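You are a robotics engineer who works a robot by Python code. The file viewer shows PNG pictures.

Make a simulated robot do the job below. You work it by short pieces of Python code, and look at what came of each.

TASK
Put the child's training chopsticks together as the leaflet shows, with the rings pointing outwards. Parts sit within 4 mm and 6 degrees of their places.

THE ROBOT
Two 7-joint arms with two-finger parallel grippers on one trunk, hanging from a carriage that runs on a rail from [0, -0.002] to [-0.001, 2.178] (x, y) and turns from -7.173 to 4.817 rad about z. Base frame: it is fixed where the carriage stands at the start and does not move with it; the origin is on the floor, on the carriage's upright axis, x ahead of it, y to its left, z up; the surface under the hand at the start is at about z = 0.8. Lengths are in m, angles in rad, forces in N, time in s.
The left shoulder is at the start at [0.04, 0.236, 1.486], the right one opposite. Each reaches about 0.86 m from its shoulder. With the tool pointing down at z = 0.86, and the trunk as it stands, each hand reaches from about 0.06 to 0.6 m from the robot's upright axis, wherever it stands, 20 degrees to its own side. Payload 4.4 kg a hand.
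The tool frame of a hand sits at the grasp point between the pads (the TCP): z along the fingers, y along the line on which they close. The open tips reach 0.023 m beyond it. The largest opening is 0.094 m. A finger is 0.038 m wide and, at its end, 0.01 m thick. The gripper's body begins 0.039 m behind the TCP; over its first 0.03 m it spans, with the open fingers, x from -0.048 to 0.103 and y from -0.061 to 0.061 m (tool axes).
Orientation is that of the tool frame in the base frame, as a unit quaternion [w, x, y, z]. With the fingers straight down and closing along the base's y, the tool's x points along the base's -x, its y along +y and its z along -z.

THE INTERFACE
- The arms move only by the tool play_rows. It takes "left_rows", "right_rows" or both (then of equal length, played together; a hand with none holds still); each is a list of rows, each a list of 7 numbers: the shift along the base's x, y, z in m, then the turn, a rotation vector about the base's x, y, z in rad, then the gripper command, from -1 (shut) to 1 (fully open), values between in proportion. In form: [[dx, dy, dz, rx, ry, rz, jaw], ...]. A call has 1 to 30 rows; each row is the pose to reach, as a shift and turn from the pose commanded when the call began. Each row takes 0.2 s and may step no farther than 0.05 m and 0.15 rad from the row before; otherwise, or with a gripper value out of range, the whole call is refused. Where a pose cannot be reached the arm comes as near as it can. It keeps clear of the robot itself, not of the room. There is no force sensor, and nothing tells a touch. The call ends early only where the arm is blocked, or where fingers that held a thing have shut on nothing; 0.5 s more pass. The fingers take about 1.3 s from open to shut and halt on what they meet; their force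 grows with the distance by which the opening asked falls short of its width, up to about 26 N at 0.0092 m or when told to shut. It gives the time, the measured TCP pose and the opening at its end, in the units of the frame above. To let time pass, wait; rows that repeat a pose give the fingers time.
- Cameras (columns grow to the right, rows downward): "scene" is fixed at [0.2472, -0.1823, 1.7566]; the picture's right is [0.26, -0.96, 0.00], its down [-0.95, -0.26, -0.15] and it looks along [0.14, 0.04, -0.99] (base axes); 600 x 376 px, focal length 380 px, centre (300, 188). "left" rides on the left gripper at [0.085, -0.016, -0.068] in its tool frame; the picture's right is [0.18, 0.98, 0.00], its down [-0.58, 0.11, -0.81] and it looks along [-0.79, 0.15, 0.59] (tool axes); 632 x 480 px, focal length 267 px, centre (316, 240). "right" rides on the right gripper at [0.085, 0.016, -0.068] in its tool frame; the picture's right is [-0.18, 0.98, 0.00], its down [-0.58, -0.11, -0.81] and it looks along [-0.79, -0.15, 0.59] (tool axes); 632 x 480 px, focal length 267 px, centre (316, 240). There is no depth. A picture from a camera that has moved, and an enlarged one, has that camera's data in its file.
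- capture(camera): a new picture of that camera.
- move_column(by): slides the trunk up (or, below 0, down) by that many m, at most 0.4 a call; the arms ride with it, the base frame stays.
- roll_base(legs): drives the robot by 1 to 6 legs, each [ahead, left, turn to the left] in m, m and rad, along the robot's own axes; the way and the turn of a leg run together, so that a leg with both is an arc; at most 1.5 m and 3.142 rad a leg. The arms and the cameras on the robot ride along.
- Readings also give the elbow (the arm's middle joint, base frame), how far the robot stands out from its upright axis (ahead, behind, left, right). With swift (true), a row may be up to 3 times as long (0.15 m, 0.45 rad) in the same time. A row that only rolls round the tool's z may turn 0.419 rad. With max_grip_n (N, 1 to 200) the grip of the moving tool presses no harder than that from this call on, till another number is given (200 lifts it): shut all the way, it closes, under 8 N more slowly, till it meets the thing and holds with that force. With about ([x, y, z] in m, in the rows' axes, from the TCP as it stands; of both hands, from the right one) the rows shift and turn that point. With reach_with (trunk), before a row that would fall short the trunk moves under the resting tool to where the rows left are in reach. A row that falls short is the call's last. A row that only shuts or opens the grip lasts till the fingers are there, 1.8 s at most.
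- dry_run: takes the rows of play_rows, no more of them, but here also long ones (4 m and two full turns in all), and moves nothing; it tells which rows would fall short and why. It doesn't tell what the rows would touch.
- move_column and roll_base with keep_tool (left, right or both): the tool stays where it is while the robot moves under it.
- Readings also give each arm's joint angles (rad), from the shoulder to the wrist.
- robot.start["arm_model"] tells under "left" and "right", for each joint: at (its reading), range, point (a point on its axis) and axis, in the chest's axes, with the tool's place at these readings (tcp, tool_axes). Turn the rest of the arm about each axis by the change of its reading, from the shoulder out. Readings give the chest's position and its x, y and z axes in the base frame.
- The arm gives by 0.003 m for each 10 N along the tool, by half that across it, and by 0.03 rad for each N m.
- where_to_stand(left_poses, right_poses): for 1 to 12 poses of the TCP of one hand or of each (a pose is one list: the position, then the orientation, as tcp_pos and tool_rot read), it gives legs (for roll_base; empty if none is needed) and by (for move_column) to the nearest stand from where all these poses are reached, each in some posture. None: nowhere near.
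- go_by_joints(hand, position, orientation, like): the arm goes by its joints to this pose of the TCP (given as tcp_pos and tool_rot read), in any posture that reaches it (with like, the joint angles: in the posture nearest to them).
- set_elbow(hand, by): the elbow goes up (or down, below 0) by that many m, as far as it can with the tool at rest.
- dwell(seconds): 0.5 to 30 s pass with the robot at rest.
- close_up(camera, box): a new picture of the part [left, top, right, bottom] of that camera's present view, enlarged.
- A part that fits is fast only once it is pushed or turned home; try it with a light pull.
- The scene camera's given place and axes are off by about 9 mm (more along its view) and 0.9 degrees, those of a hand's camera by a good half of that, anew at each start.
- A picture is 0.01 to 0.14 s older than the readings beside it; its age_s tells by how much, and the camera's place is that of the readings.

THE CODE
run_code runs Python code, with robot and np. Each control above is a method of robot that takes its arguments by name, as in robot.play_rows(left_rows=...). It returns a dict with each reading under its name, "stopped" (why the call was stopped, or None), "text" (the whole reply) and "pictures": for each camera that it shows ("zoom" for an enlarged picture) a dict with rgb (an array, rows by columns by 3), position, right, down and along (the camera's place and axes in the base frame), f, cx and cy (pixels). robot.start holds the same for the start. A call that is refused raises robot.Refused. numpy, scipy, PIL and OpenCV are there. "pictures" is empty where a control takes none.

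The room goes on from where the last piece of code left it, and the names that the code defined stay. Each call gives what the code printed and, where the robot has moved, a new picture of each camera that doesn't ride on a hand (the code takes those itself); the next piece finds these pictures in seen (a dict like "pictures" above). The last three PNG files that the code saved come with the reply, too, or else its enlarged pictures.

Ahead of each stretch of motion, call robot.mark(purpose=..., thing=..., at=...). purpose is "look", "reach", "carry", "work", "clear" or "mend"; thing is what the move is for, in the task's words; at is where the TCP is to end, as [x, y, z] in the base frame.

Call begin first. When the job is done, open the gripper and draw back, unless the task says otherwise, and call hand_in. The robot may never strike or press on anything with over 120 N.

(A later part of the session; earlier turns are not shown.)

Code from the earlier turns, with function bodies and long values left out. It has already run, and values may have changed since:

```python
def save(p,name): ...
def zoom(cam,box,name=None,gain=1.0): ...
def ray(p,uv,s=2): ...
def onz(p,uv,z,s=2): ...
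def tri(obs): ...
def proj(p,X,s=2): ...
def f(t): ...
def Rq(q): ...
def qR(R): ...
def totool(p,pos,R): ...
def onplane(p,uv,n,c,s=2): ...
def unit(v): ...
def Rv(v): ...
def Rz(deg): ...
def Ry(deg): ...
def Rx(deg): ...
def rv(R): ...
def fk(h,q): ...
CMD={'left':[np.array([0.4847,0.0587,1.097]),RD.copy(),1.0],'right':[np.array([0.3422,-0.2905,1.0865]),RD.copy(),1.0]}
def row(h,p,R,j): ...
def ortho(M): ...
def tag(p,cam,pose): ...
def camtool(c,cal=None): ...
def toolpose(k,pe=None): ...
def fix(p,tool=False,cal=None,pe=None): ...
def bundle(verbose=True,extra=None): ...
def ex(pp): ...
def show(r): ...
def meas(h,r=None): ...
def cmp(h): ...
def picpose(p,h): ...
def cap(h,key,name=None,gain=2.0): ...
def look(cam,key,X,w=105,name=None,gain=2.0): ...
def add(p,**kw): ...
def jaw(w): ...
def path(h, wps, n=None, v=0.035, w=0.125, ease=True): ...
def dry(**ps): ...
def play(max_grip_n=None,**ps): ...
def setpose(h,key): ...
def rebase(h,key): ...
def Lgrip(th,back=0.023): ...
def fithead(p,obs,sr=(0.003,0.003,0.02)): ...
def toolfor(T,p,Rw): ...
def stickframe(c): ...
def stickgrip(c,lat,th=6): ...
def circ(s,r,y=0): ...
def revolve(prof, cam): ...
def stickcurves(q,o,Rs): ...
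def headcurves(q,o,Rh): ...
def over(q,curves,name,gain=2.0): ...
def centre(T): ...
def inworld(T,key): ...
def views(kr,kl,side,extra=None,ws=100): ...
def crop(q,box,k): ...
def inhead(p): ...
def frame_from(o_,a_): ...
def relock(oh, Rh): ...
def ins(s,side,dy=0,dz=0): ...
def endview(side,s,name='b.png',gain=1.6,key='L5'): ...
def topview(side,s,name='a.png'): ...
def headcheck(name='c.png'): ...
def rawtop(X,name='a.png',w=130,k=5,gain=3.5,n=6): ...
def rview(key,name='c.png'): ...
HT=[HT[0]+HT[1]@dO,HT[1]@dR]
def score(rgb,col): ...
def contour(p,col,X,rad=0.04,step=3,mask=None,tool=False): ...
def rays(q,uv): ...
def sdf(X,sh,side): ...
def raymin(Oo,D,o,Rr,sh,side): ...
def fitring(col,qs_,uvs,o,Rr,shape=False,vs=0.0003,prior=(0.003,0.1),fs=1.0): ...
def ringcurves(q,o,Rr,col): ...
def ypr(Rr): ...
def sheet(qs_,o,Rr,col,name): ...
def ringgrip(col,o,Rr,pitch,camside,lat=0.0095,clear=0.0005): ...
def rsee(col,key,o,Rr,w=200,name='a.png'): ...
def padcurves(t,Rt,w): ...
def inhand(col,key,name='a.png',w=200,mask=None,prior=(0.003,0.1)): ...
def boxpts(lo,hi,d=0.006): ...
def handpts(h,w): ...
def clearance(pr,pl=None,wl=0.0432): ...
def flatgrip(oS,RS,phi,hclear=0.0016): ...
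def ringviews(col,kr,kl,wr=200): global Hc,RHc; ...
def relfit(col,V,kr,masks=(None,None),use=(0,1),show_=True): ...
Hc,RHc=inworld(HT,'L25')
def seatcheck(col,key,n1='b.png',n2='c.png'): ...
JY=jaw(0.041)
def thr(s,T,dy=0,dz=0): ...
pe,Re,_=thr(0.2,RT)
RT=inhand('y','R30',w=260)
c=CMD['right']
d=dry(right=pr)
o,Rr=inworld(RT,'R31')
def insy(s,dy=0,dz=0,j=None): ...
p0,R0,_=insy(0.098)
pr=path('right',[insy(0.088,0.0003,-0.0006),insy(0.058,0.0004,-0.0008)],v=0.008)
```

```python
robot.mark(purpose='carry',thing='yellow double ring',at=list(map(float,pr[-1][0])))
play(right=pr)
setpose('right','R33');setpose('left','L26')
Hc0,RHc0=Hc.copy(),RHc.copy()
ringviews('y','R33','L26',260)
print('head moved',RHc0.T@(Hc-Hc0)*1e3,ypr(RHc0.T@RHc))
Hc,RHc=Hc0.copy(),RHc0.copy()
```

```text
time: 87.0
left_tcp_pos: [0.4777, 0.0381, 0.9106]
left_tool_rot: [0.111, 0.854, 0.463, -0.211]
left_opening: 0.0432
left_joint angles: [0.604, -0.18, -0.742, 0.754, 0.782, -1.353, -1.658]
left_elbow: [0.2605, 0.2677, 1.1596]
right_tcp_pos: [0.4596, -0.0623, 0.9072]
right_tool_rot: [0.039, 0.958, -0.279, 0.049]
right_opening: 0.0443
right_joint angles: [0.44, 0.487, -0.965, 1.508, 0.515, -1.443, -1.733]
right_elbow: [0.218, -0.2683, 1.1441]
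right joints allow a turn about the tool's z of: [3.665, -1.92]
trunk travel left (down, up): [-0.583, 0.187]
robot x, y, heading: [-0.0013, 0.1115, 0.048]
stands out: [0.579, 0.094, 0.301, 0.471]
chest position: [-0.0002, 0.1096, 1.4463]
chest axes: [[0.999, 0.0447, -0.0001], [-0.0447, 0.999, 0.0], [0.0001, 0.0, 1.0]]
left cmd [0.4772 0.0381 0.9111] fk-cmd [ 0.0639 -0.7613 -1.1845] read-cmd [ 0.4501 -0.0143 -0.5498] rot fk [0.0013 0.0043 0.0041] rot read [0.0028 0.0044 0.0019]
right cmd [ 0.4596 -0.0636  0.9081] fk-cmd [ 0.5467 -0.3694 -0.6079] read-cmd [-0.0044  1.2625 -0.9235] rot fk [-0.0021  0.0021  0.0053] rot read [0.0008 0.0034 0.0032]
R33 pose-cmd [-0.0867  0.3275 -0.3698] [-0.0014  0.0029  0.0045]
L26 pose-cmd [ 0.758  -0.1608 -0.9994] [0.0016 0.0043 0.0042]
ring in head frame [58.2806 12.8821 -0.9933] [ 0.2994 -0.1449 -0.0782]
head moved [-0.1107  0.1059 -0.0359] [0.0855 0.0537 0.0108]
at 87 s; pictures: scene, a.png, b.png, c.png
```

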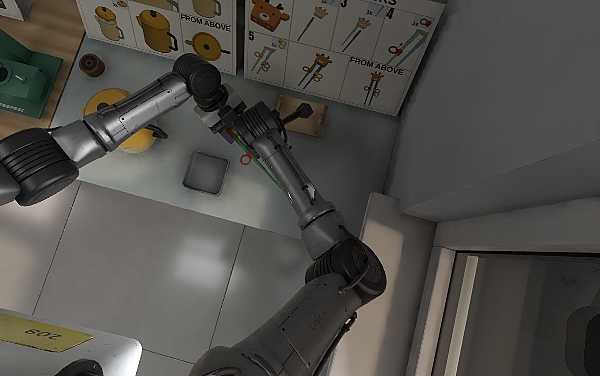

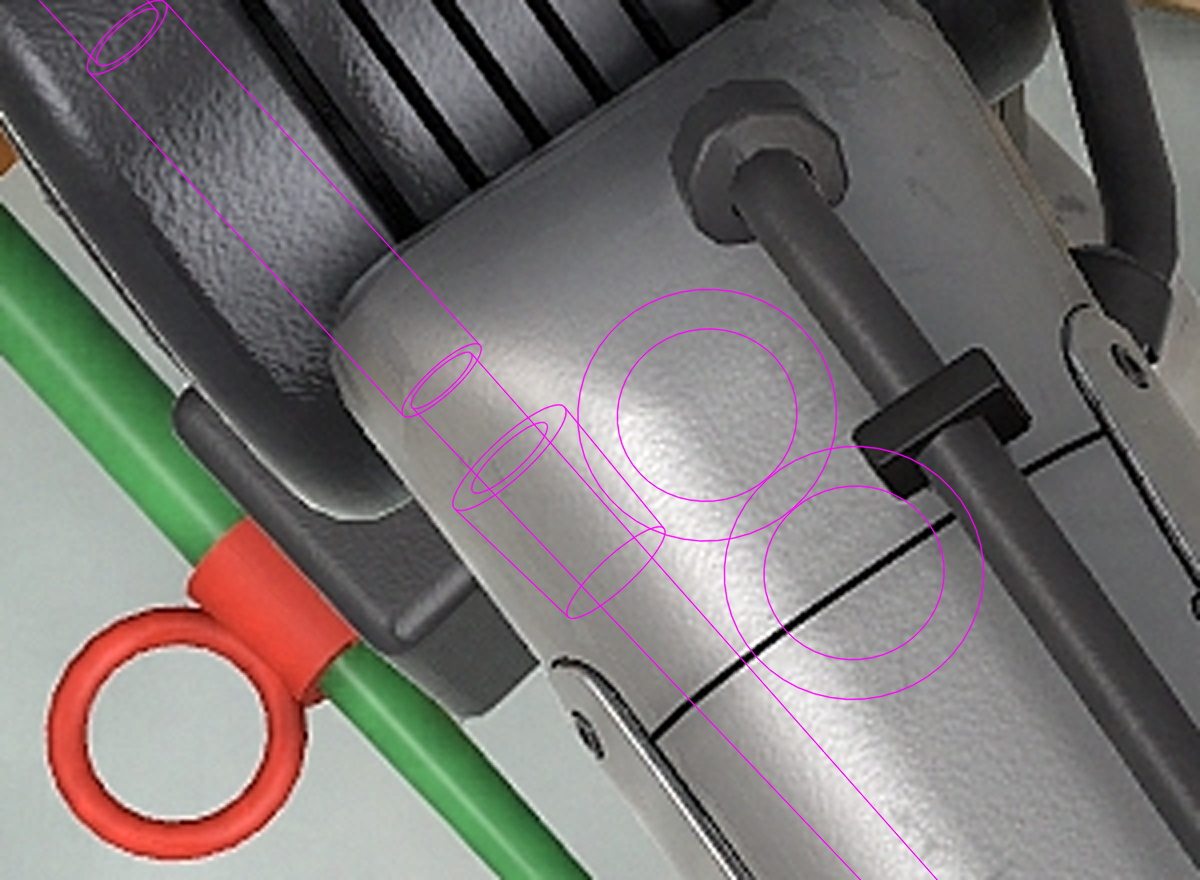

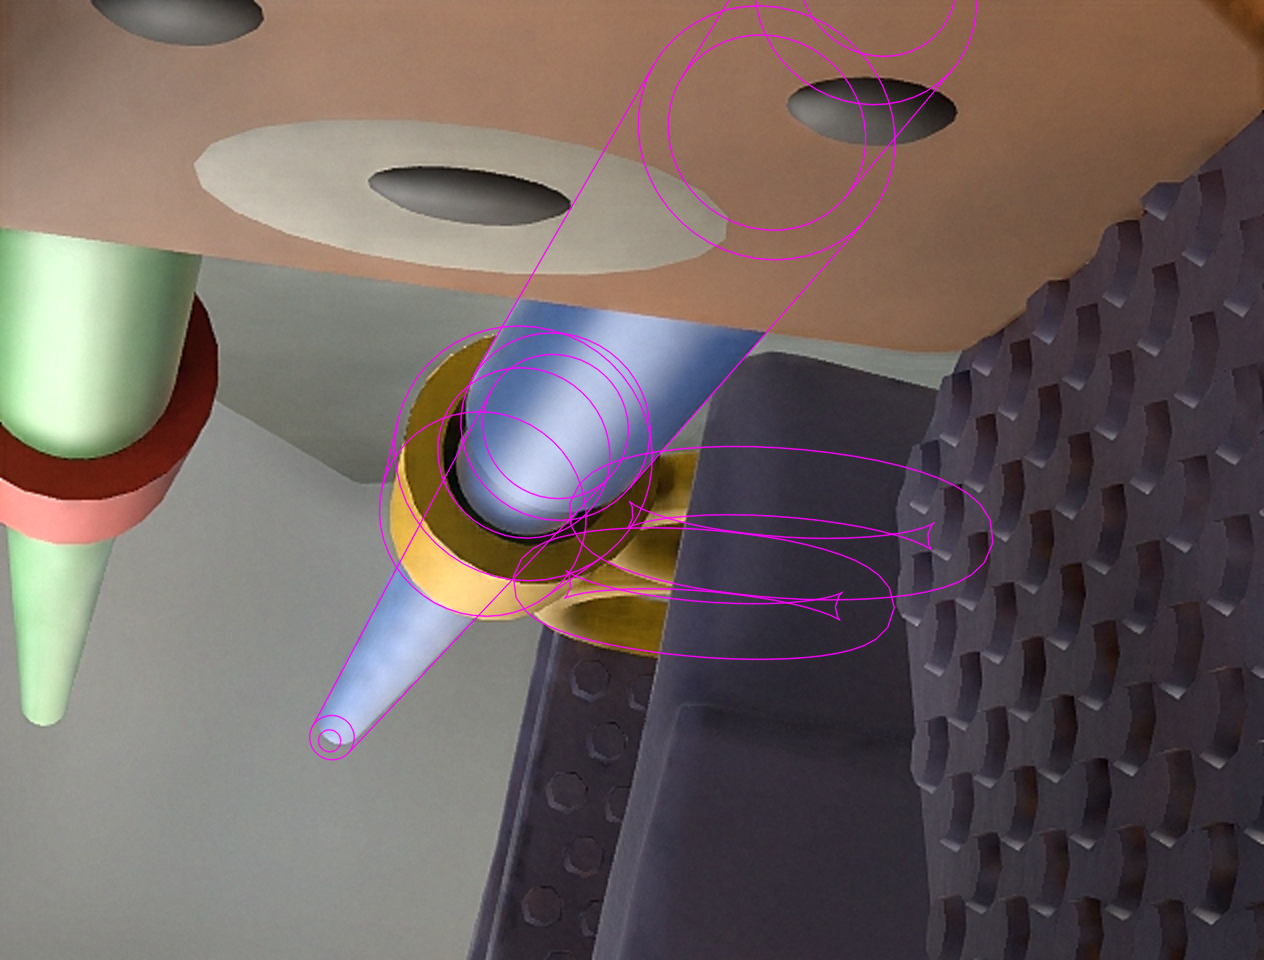

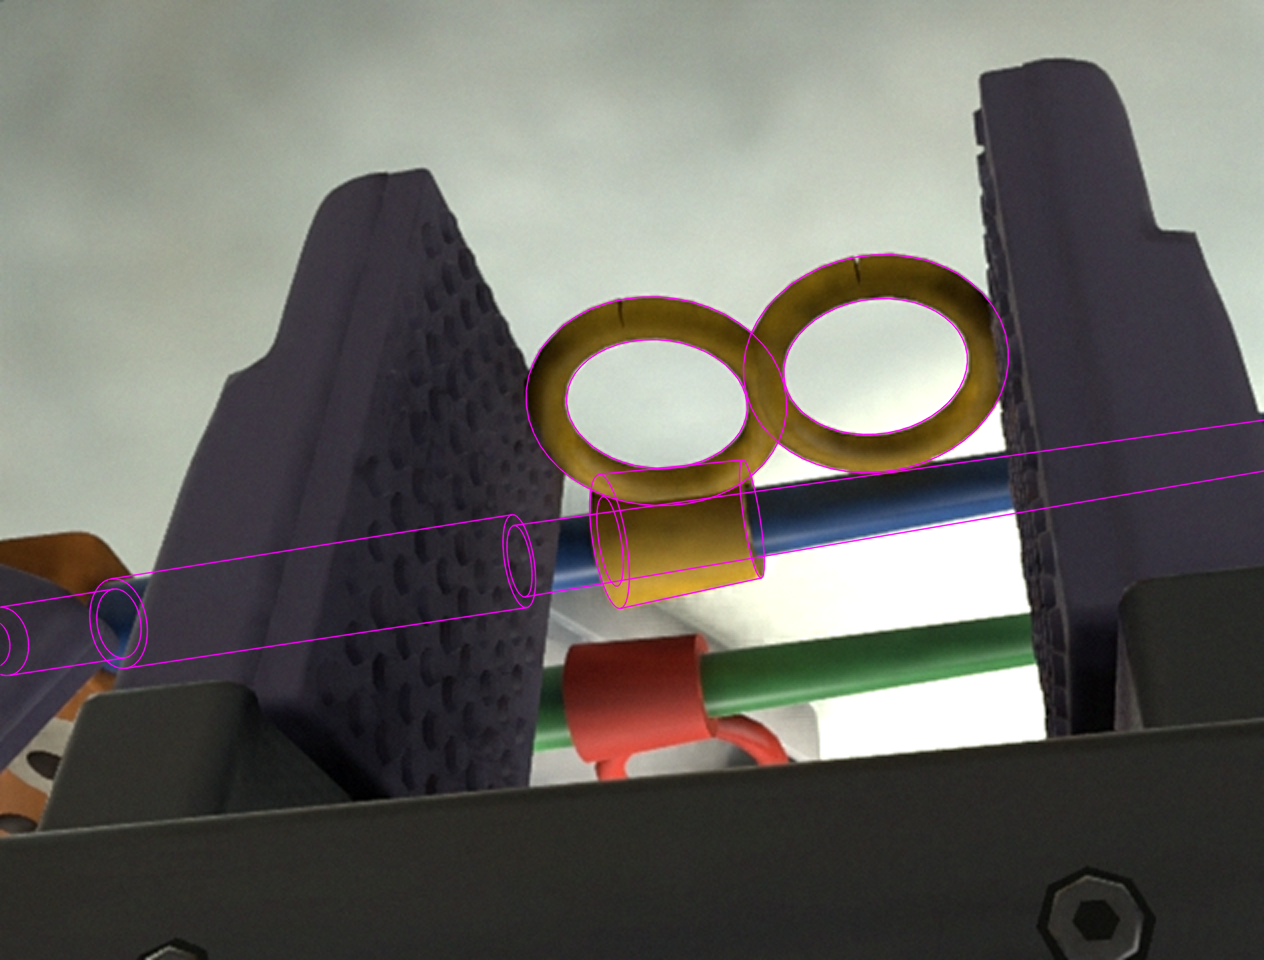

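```python
JY2=jaw(0.0375)
pr=[(p,R,JY2) for p,R,j in path('right',[insy(0.054,0.0003,-0.0007)],n=3)]
robot.mark(purpose='work',thing='yellow double ring',at=list(map(float,insy(0.048,0.0003,-0.0007)[0])))
play(right=pr,max_grip_n=14)
setpose('right','R34');setpose('left','L27')
ringviews('y','R34','L27',260)
print('head moved',RHc0.T@(Hc-Hc0)*1e3,ypr(RHc0.T@RHc))
Hc,RHc=Hc0.copy(),RHc0.copy()
T=inhand('y','R34',w=260);print(RT[1].T@(T[0]-RT[0])*1e3,ypr(RT[1].T@T[1]))
```

```text
time: 87.9
left_tcp_pos: [0.4777, 0.0381, 0.9106]
left_tool_rot: [0.111, 0.854, 0.463, -0.211]
left_opening: 0.0432
left_joint angles: [0.604, -0.18, -0.742, 0.754, 0.782, -1.353, -1.658]
left_elbow: [0.258, 0.2682, 1.1596]
right_tcp_pos: [0.4614, -0.0602, 0.9074]
right_tool_rot: [0.039, 0.958, -0.279, 0.049]
right_opening: 0.0443
right_joint angles: [0.445, 0.478, -0.967, 1.499, 0.517, -1.443, -1.735]
right_elbow: [0.2222, -0.2639, 1.1422]
right joints allow a turn about the tool's z of: [3.665, -1.92]
trunk travel left (down, up): [-0.583, 0.187]
robot x, y, heading: [-0.0013, 0.1115, 0.048]
stands out: [0.579, 0.094, 0.301, 0.468]
chest position: [-0.0002, 0.1096, 1.4463]
chest axes: [[0.999, 0.0448, 0.0], [-0.0448, 0.999, 0.0], [0.0, 0.0, 1.0]]
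left cmd [0.4772 0.0381 0.9111] fk-cmd [ 0.1247 -0.7124 -1.1369] read-cmd [ 0.4501 -0.0143 -0.5498] rot fk [0.0013 0.0042 0.0042] rot read [0.0028 0.0044 0.0019]
right cmd [ 0.4617 -0.0601  0.9082] fk-cmd [ 0.0536  0.1179 -0.9304] read-cmd [-0.2902 -0.0522 -0.8163] rot fk [0.0007 0.0042 0.0072] rot read [0.0008 0.0034 0.0032]
R34 pose-cmd [-0.1947  0.268  -0.2876] [-0.0003  0.0037  0.0061]
L27 pose-cmd [ 0.7857 -0.1494 -0.9762] [0.0016 0.0043 0.0044]
ring in head frame [54.4443 12.6411 -0.7995] [ 0.3824 -0.1113 -0.1547]
head moved [-0.134   0.127  -0.0116] [0.0934 0.0507 0.0151]
median res mm 0.04717155618164223 view shifts [0.0001 0.    ] moved [ 0.0389  0.0082 -0.0444] [-0.1879 -0.1043  0.0345]
contacts [array([-11.2755, -24.091 ,  19.5143]), array([-11.4066,  23.8631,  21.6101])]
[0.0061 0.0331 0.0492] [ 0.0347 -0.1043 -0.188 ]
at 88 s; pictures: scene, b.png, c.png, a.png
```

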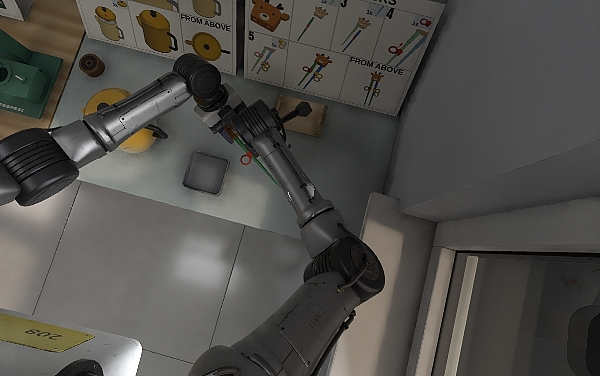

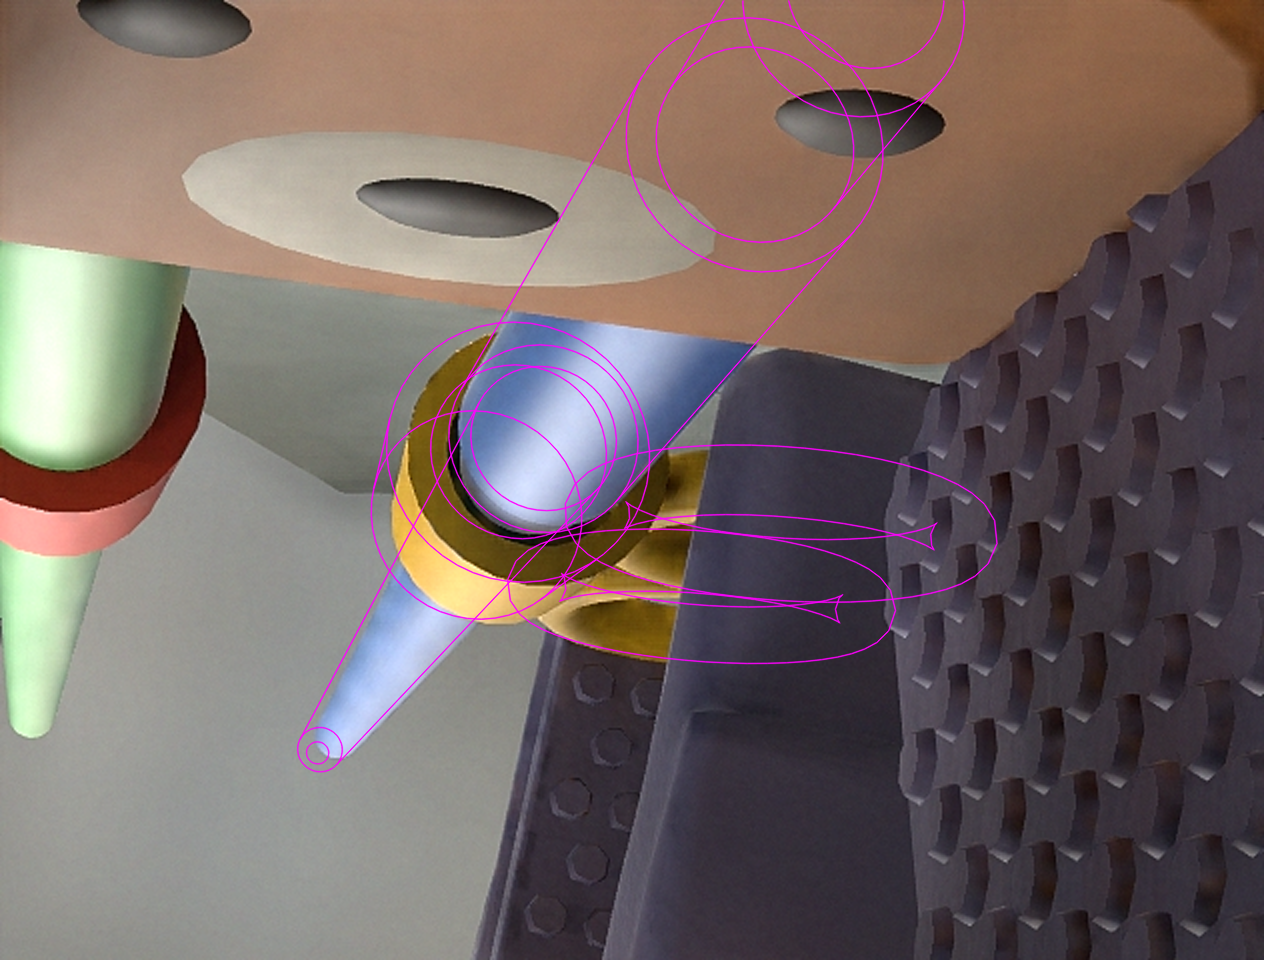

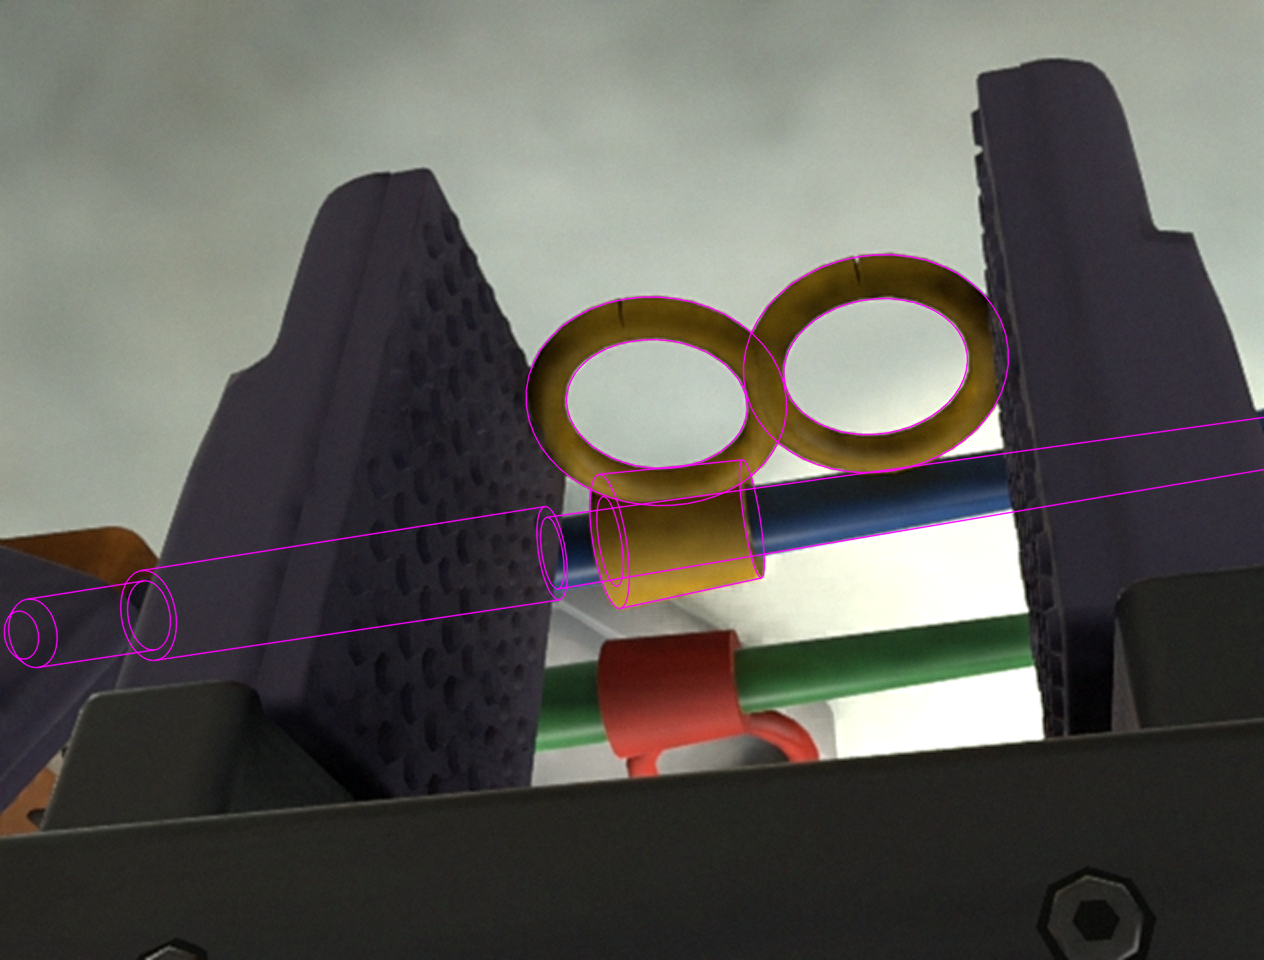

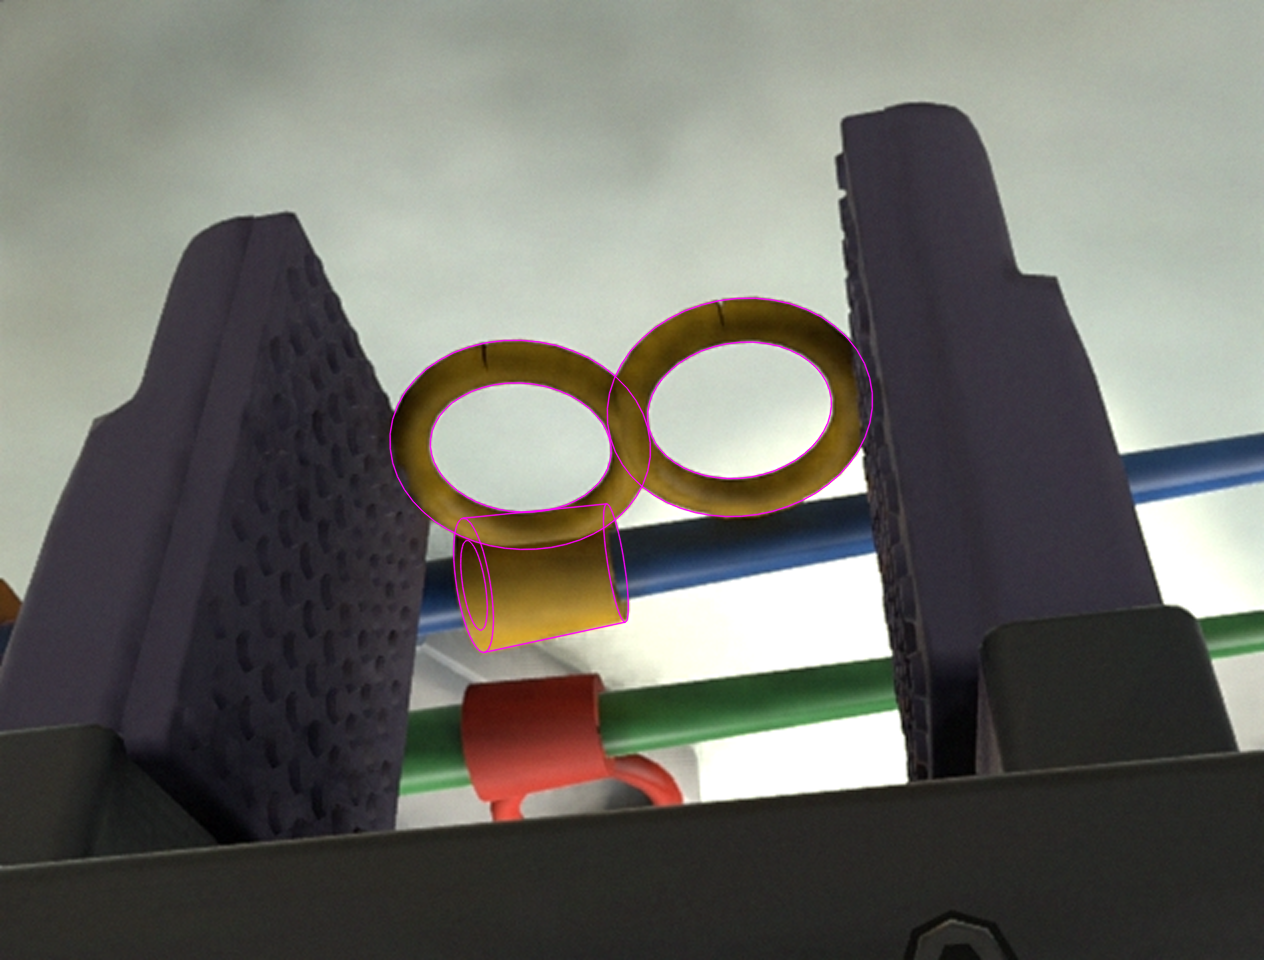

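```python
def iy(s): return insy(s,0.0002,-0.0007,JY2)
def give(kl,kr):
    h,Rh=inworld(HT,kl);o,Rr=inworld(RT,kr)
    print('head moved',RHc0.T@(h-Hc0)*1e3,ypr(RHc0.T@Rh),' ring (fixed frame)',RHc0.T@(o-Hc0)*1e3,' ring (head frame)',Rh.T@(o-h)*1e3,ypr(Rh.T@Rr))
pr=path('right',[iy(0.0445)],n=5)
play(right=pr)
setpose('right','R35');setpose('left','L28')
ringviews('y','R35','L28',260);Hc,RHc=Hc0.copy(),RHc0.copy();give('L28','R35')
T=inhand('y','R35',w=260);print(RT[1].T@(T[0]-RT[0])*1e3,ypr(RT[1].T@T[1]))
```

```text
time: 89.3
left_tcp_pos: [0.4785, 0.0394, 0.9096]
left_tool_rot: [0.111, 0.853, 0.465, -0.21]
left_opening: 0.0432
left_joint angles: [0.604, -0.178, -0.742, 0.754, 0.78, -1.354, -1.656]
left_elbow: [0.2584, 0.2674, 1.1585]
right_tcp_pos: [0.4653, -0.0534, 0.908]
right_tool_rot: [0.039, 0.958, -0.279, 0.049]
right_opening: 0.0443
right_joint angles: [0.456, 0.459, -0.97, 1.482, 0.513, -1.449, -1.731]
right_elbow: [0.226, -0.2575, 1.1419]
right joints allow a turn about the tool's z of: [3.491, -1.745]
trunk travel left (down, up): [-0.583, 0.187]
robot x, y, heading: [-0.0013, 0.1115, 0.048]
stands out: [0.579, 0.094, 0.301, 0.461]
chest position: [-0.0002, 0.1097, 1.4463]
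chest axes: [[0.999, 0.0448, 0.0], [-0.0448, 0.999, 0.0], [0.0, 0.0, 1.0]]
left cmd [0.4772 0.0381 0.9111] fk-cmd [ 0.4204  1.1064 -1.8137] read-cmd [ 1.2501  1.2857 -1.5498] rot fk [0.0054 0.0047 0.0062] rot read [0.0043 0.0036 0.0064]
right cmd [ 0.4668 -0.0521  0.9082] fk-cmd [-0.9403 -0.7558 -0.2552] read-cmd [-1.4584 -1.288  -0.1985] rot fk [-0.0008  0.004   0.0037] rot read [0.0008 0.0034 0.0032]
R35 pose-cmd [-1.3851 -0.9118  0.2692] [-0.0011  0.0034  0.0043]
L28 pose-cmd [ 0.8658  1.4435 -1.2932] [0.0052 0.0045 0.0061]
ring in head frame [48.0218 12.9667  0.2568] [ 0.1801 -0.313   0.0062]
head moved [-1.585  -0.6879 -0.3795] [ 0.1959  0.2209 -0.1082]  ring (fixed frame) [46.3927 12.4433 -0.3323]  ring (head frame) [48.0218 12.9667  0.2568] [ 0.1801 -0.313   0.0062]
median res mm 0.04459528779143221 view shifts [0.0001 0.    ] moved [ 0.1036  0.0569 -0.2207] [-0.314   0.031   0.0212]
contacts [array([-11.2141, -24.0398,  19.3694]), array([-11.3705,  23.9092,  21.5762])]
[0.0464 0.0755 0.2341] [ 0.0211  0.031  -0.314 ]
at 89 s; pictures: scene, b.png, c.png, a.png
```

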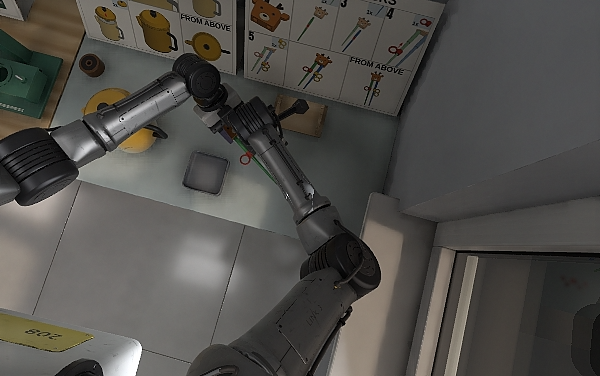

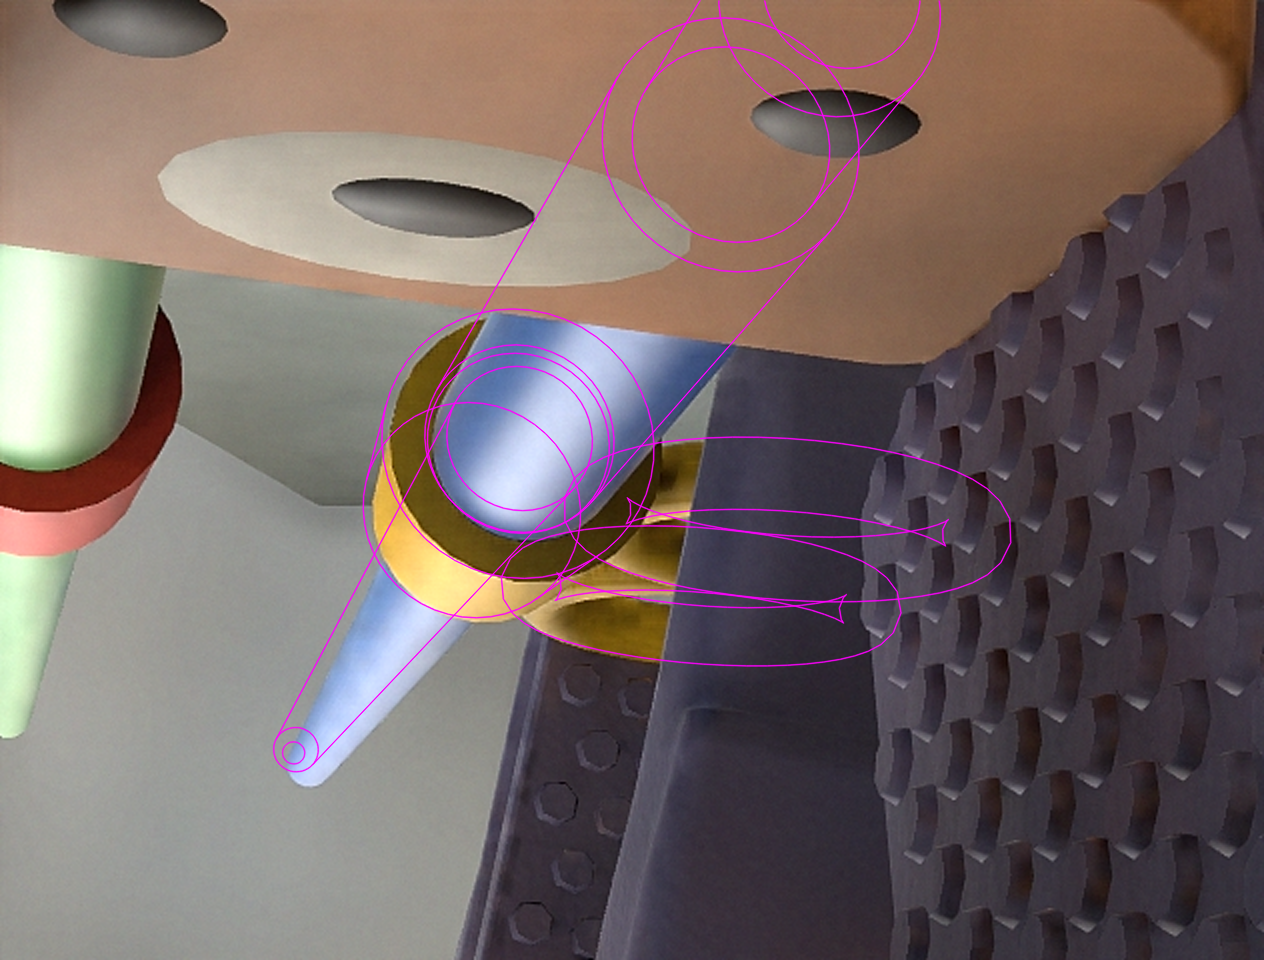

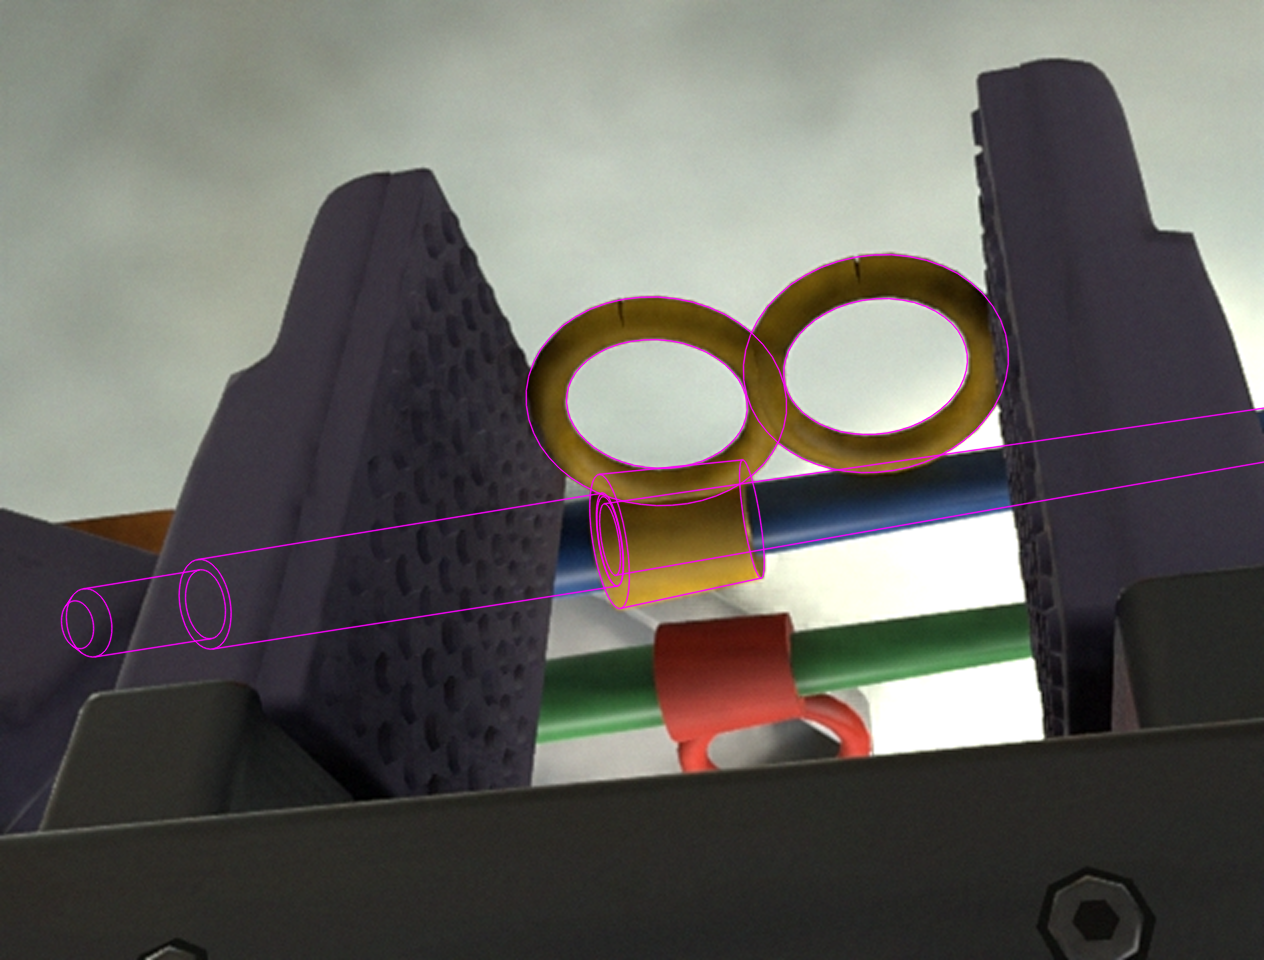

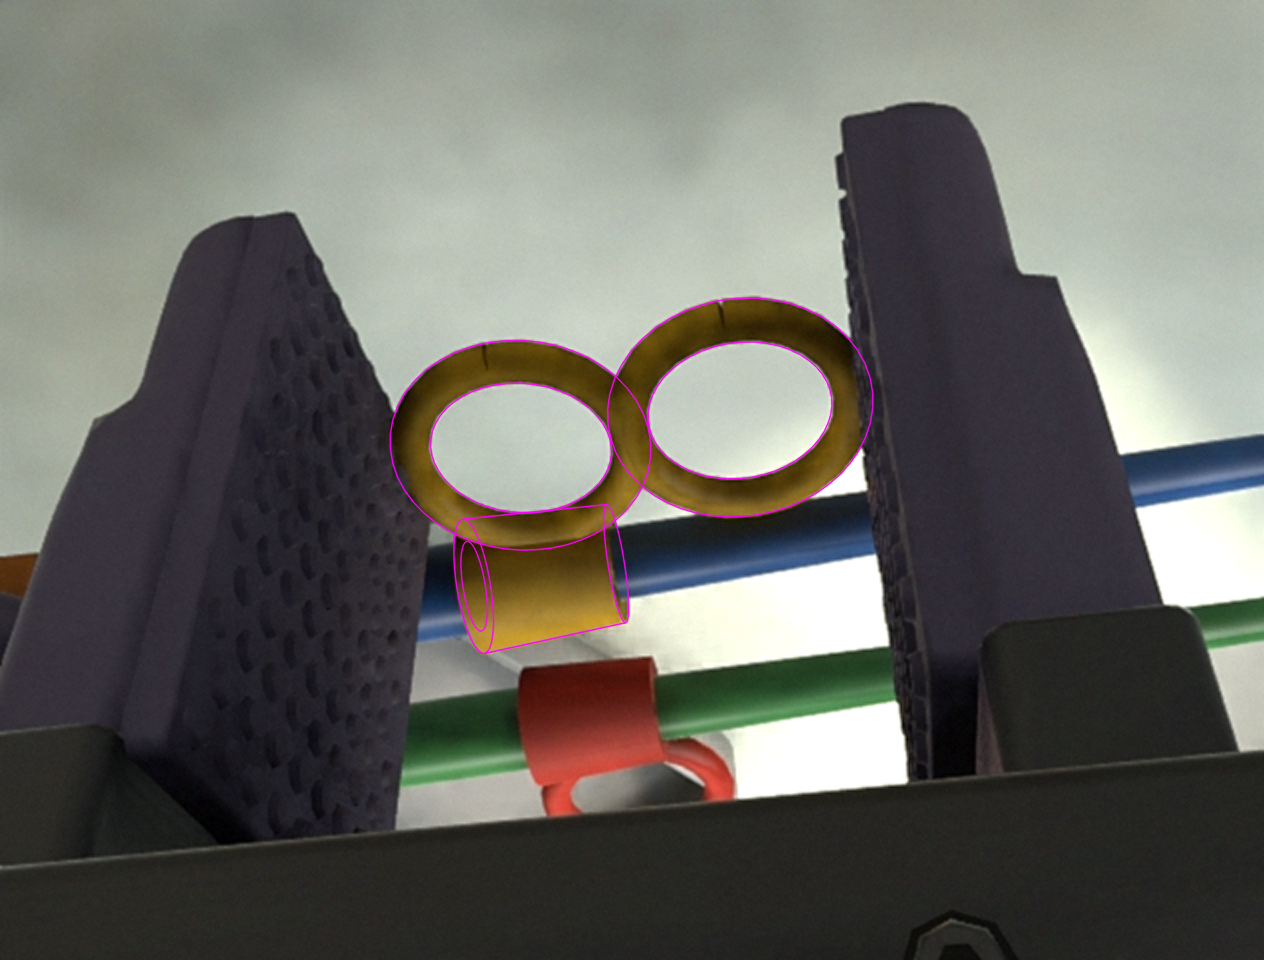

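```python
pr=path('right',[insy(0.0415,-0.0001,-0.0011,JY2)],n=3)
play(right=pr)
setpose('right','R36');setpose('left','L29')
ringviews('y','R36','L29',260);Hc,RHc=Hc0.copy(),RHc0.copy();give('L29','R36')
T=inhand('y','R36',w=260);print(RT[1].T@(T[0]-RT[0])*1e3,ypr(RT[1].T@T[1]))
```

```text
time: 90.2
left_tcp_pos: [0.4789, 0.0412, 0.9102]
left_tool_rot: [0.112, 0.854, 0.463, -0.208]
left_opening: 0.0432
left_joint angles: [0.604, -0.175, -0.742, 0.761, 0.778, -1.354, -1.66]
left_elbow: [0.2603, 0.2697, 1.1596]
right_tcp_pos: [0.4667, -0.0524, 0.9074]
right_tool_rot: [0.043, 0.959, -0.276, 0.049]
right_opening: 0.0443
right_joint angles: [0.461, 0.454, -0.974, 1.473, 0.511, -1.452, -1.735]
right_elbow: [0.2256, -0.256, 1.1448]
right joints allow a turn about the tool's z of: [3.491, -1.571]
trunk travel left (down, up): [-0.583, 0.187]
robot x, y, heading: [-0.0013, 0.1115, 0.048]
stands out: [0.58, 0.094, 0.301, 0.459]
chest position: [-0.0001, 0.1096, 1.4463]
chest axes: [[0.999, 0.0448, 0.0], [-0.0448, 0.999, -0.0001], [0.0, 0.0001, 1.0]]
left cmd [0.4772 0.0381 0.9111] fk-cmd [ 1.9804  1.8255 -0.6401] read-cmd [ 1.6501  3.0857 -0.9498] rot fk [ 0.0042 -0.0031  0.002 ] rot read [ 0.0038 -0.0016  0.003 ]
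right cmd [ 0.4681 -0.0494  0.9078] fk-cmd [-0.9317 -2.9226 -0.5055] read-cmd [-1.4314 -2.9715 -0.3942] rot fk [-0.0076  0.0061  0.0078] rot read [-0.0071  0.006   0.0091]
R36 pose-cmd [-1.3707 -2.6934 -0.0217] [-0.0068  0.0059  0.0078]
L29 pose-cmd [ 2.1014  2.8459 -0.5328] [ 0.0046 -0.0025  0.0029]
ring in head frame [48.6279 13.3858 -1.2158] [ 0.5668 -0.8497 -0.2945]
head moved [-3.5074 -0.3243  0.3312] [0.0125 0.4064 0.2471]  ring (fixed frame) [45.1081 13.0772 -1.1718]  ring (head frame) [48.6279 13.3858 -1.2158] [ 0.5668 -0.8497 -0.2945]
median res mm 0.050915750272999154 view shifts [0.0001 0.0001] moved [ 0.163   0.1305 -0.7085] [-0.3123  0.6938  0.0306]
contacts [array([-11.1507, -23.9677,  18.8464]), array([-11.3692,  23.9525,  21.6043])]
[0.0976 0.0743 0.7284] [ 0.0287  0.6939 -0.3121]
at 90 s; pictures: scene, b.png, c.png, a.png
```

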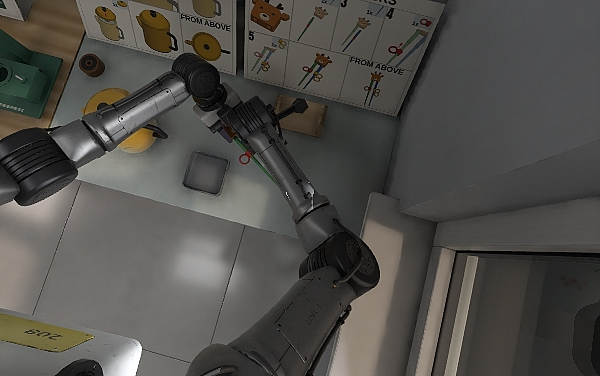

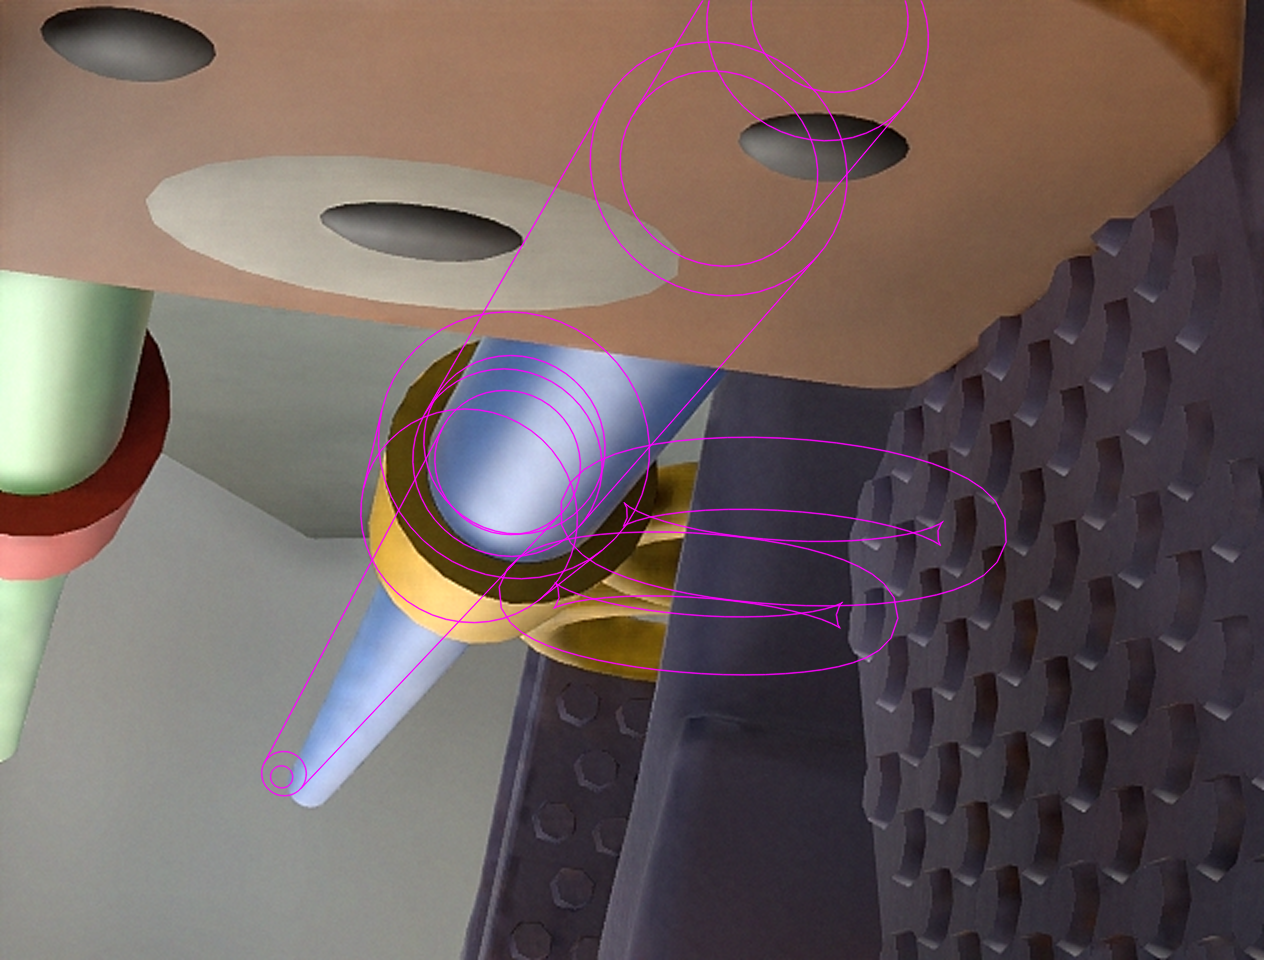

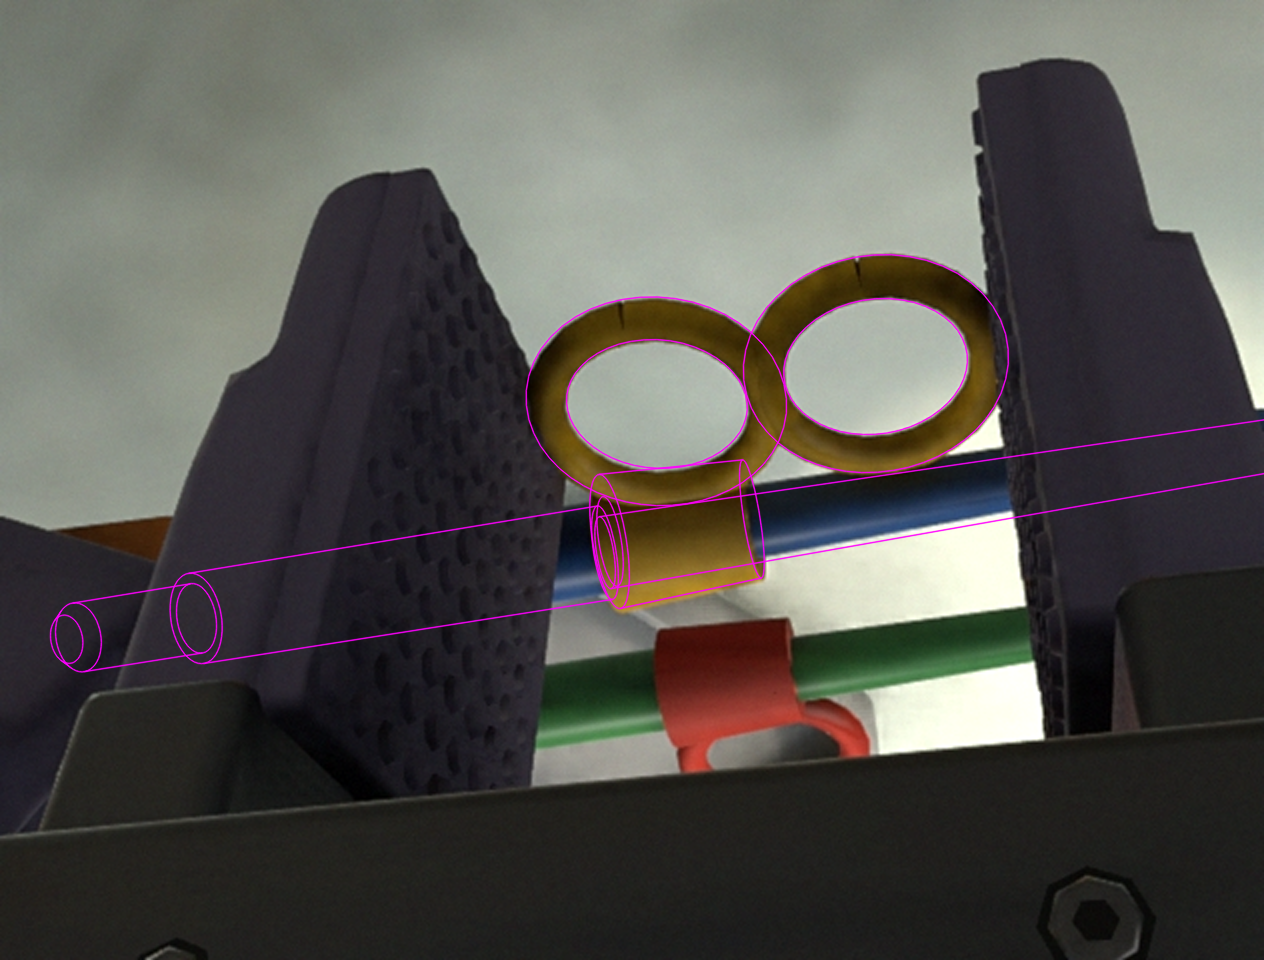

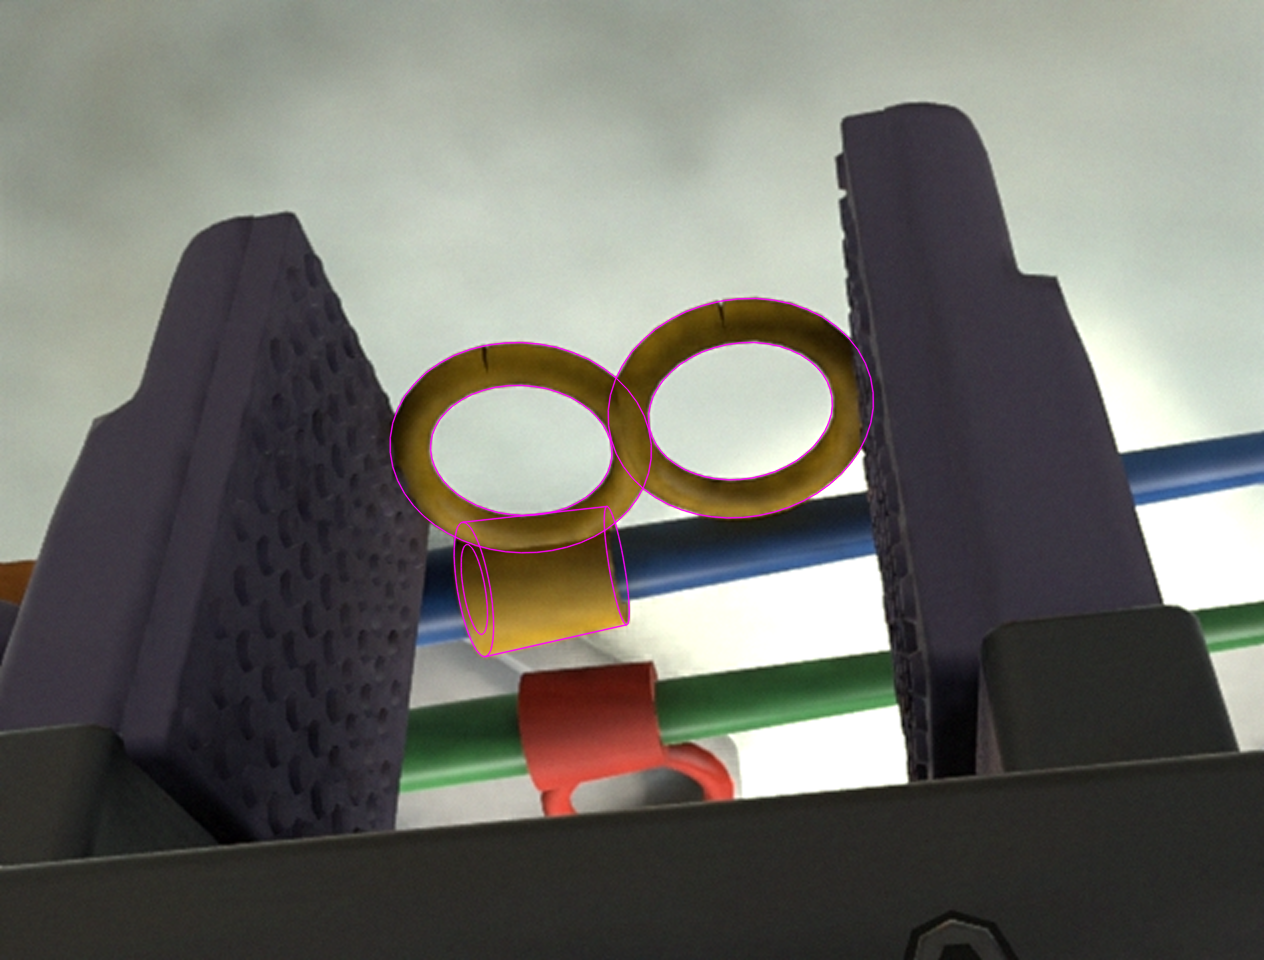

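```python
pr=path('right',[insy(0.0503,0.0001,-0.0006,JY2)],n=4)
robot.mark(purpose='work',thing='yellow double ring',at=list(map(float,pr[-1][0])))
play(right=pr)
setpose('right','R37');setpose('left','L30')
ringviews('y','R37','L30',260);Hc,RHc=Hc0.copy(),RHc0.copy();give('L30','R37')
o,Rr=inworld(RT,'R37');look('right','R37',o+Rr@[0.004,-0.005,0],105,'a.png',2.5);
```

```text
time: 91.4
left_tcp_pos: [0.475, 0.0371, 0.911]
left_tool_rot: [0.114, 0.855, 0.46, -0.212]
left_opening: 0.0432
left_joint angles: [0.602, -0.18, -0.742, 0.757, 0.785, -1.353, -1.665]
left_elbow: [0.2586, 0.269, 1.1574]
right_tcp_pos: [0.4633, -0.0546, 0.9064]
right_tool_rot: [0.04, 0.958, -0.279, 0.05]
right_opening: 0.0443
right_joint angles: [0.45, 0.468, -0.969, 1.491, 0.511, -1.447, -1.726]
right_elbow: [0.2235, -0.2596, 1.1455]
right joints allow a turn about the tool's z of: [3.491, -1.92]
trunk travel left (down, up): [-0.583, 0.187]
robot x, y, heading: [-0.0013, 0.1115, 0.048]
stands out: [0.578, 0.094, 0.301, 0.464]
chest position: [-0.0002, 0.1096, 1.4463]
chest axes: [[0.999, 0.0448, -0.0001], [-0.0448, 0.999, 0.0], [0.0001, 0.0001, 1.0]]
left cmd [0.4772 0.0381 0.9111] fk-cmd [-0.8206 -1.7885 -0.9197] read-cmd [-2.2499 -1.0143 -0.1498] rot fk [-0.0049  0.003  -0.0021] rot read [-0.0043  0.0023 -0.0031]
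right cmd [ 0.4635 -0.0569  0.9083] fk-cmd [ 0.1342  0.3748 -0.8339] read-cmd [-0.2294  2.3308 -1.9101] rot fk [-0.0025  0.0017 -0.0001] rot read [-0.0017  0.0021  0.0031]
R37 pose-cmd [-0.107   1.8216 -1.1126] [-0.0022  0.0012  0.0009]
L30 pose-cmd [-1.2633 -1.1149 -0.5071] [-0.0043  0.0024 -0.0035]
ring in head frame [47.1361 13.4433 -2.3916] [ 0.5429  0.0965 -0.2504]
head moved [ 1.8785 -1.0957  0.5133] [-0.361  -0.1706  0.2914]  ring (fixed frame) [49.1052 12.0623 -1.6696]  ring (head frame) [47.1361 13.4433 -2.3916] [ 0.5429  0.0965 -0.2504]
at 91 s; pictures: scene, b.png, c.png, a.png
```

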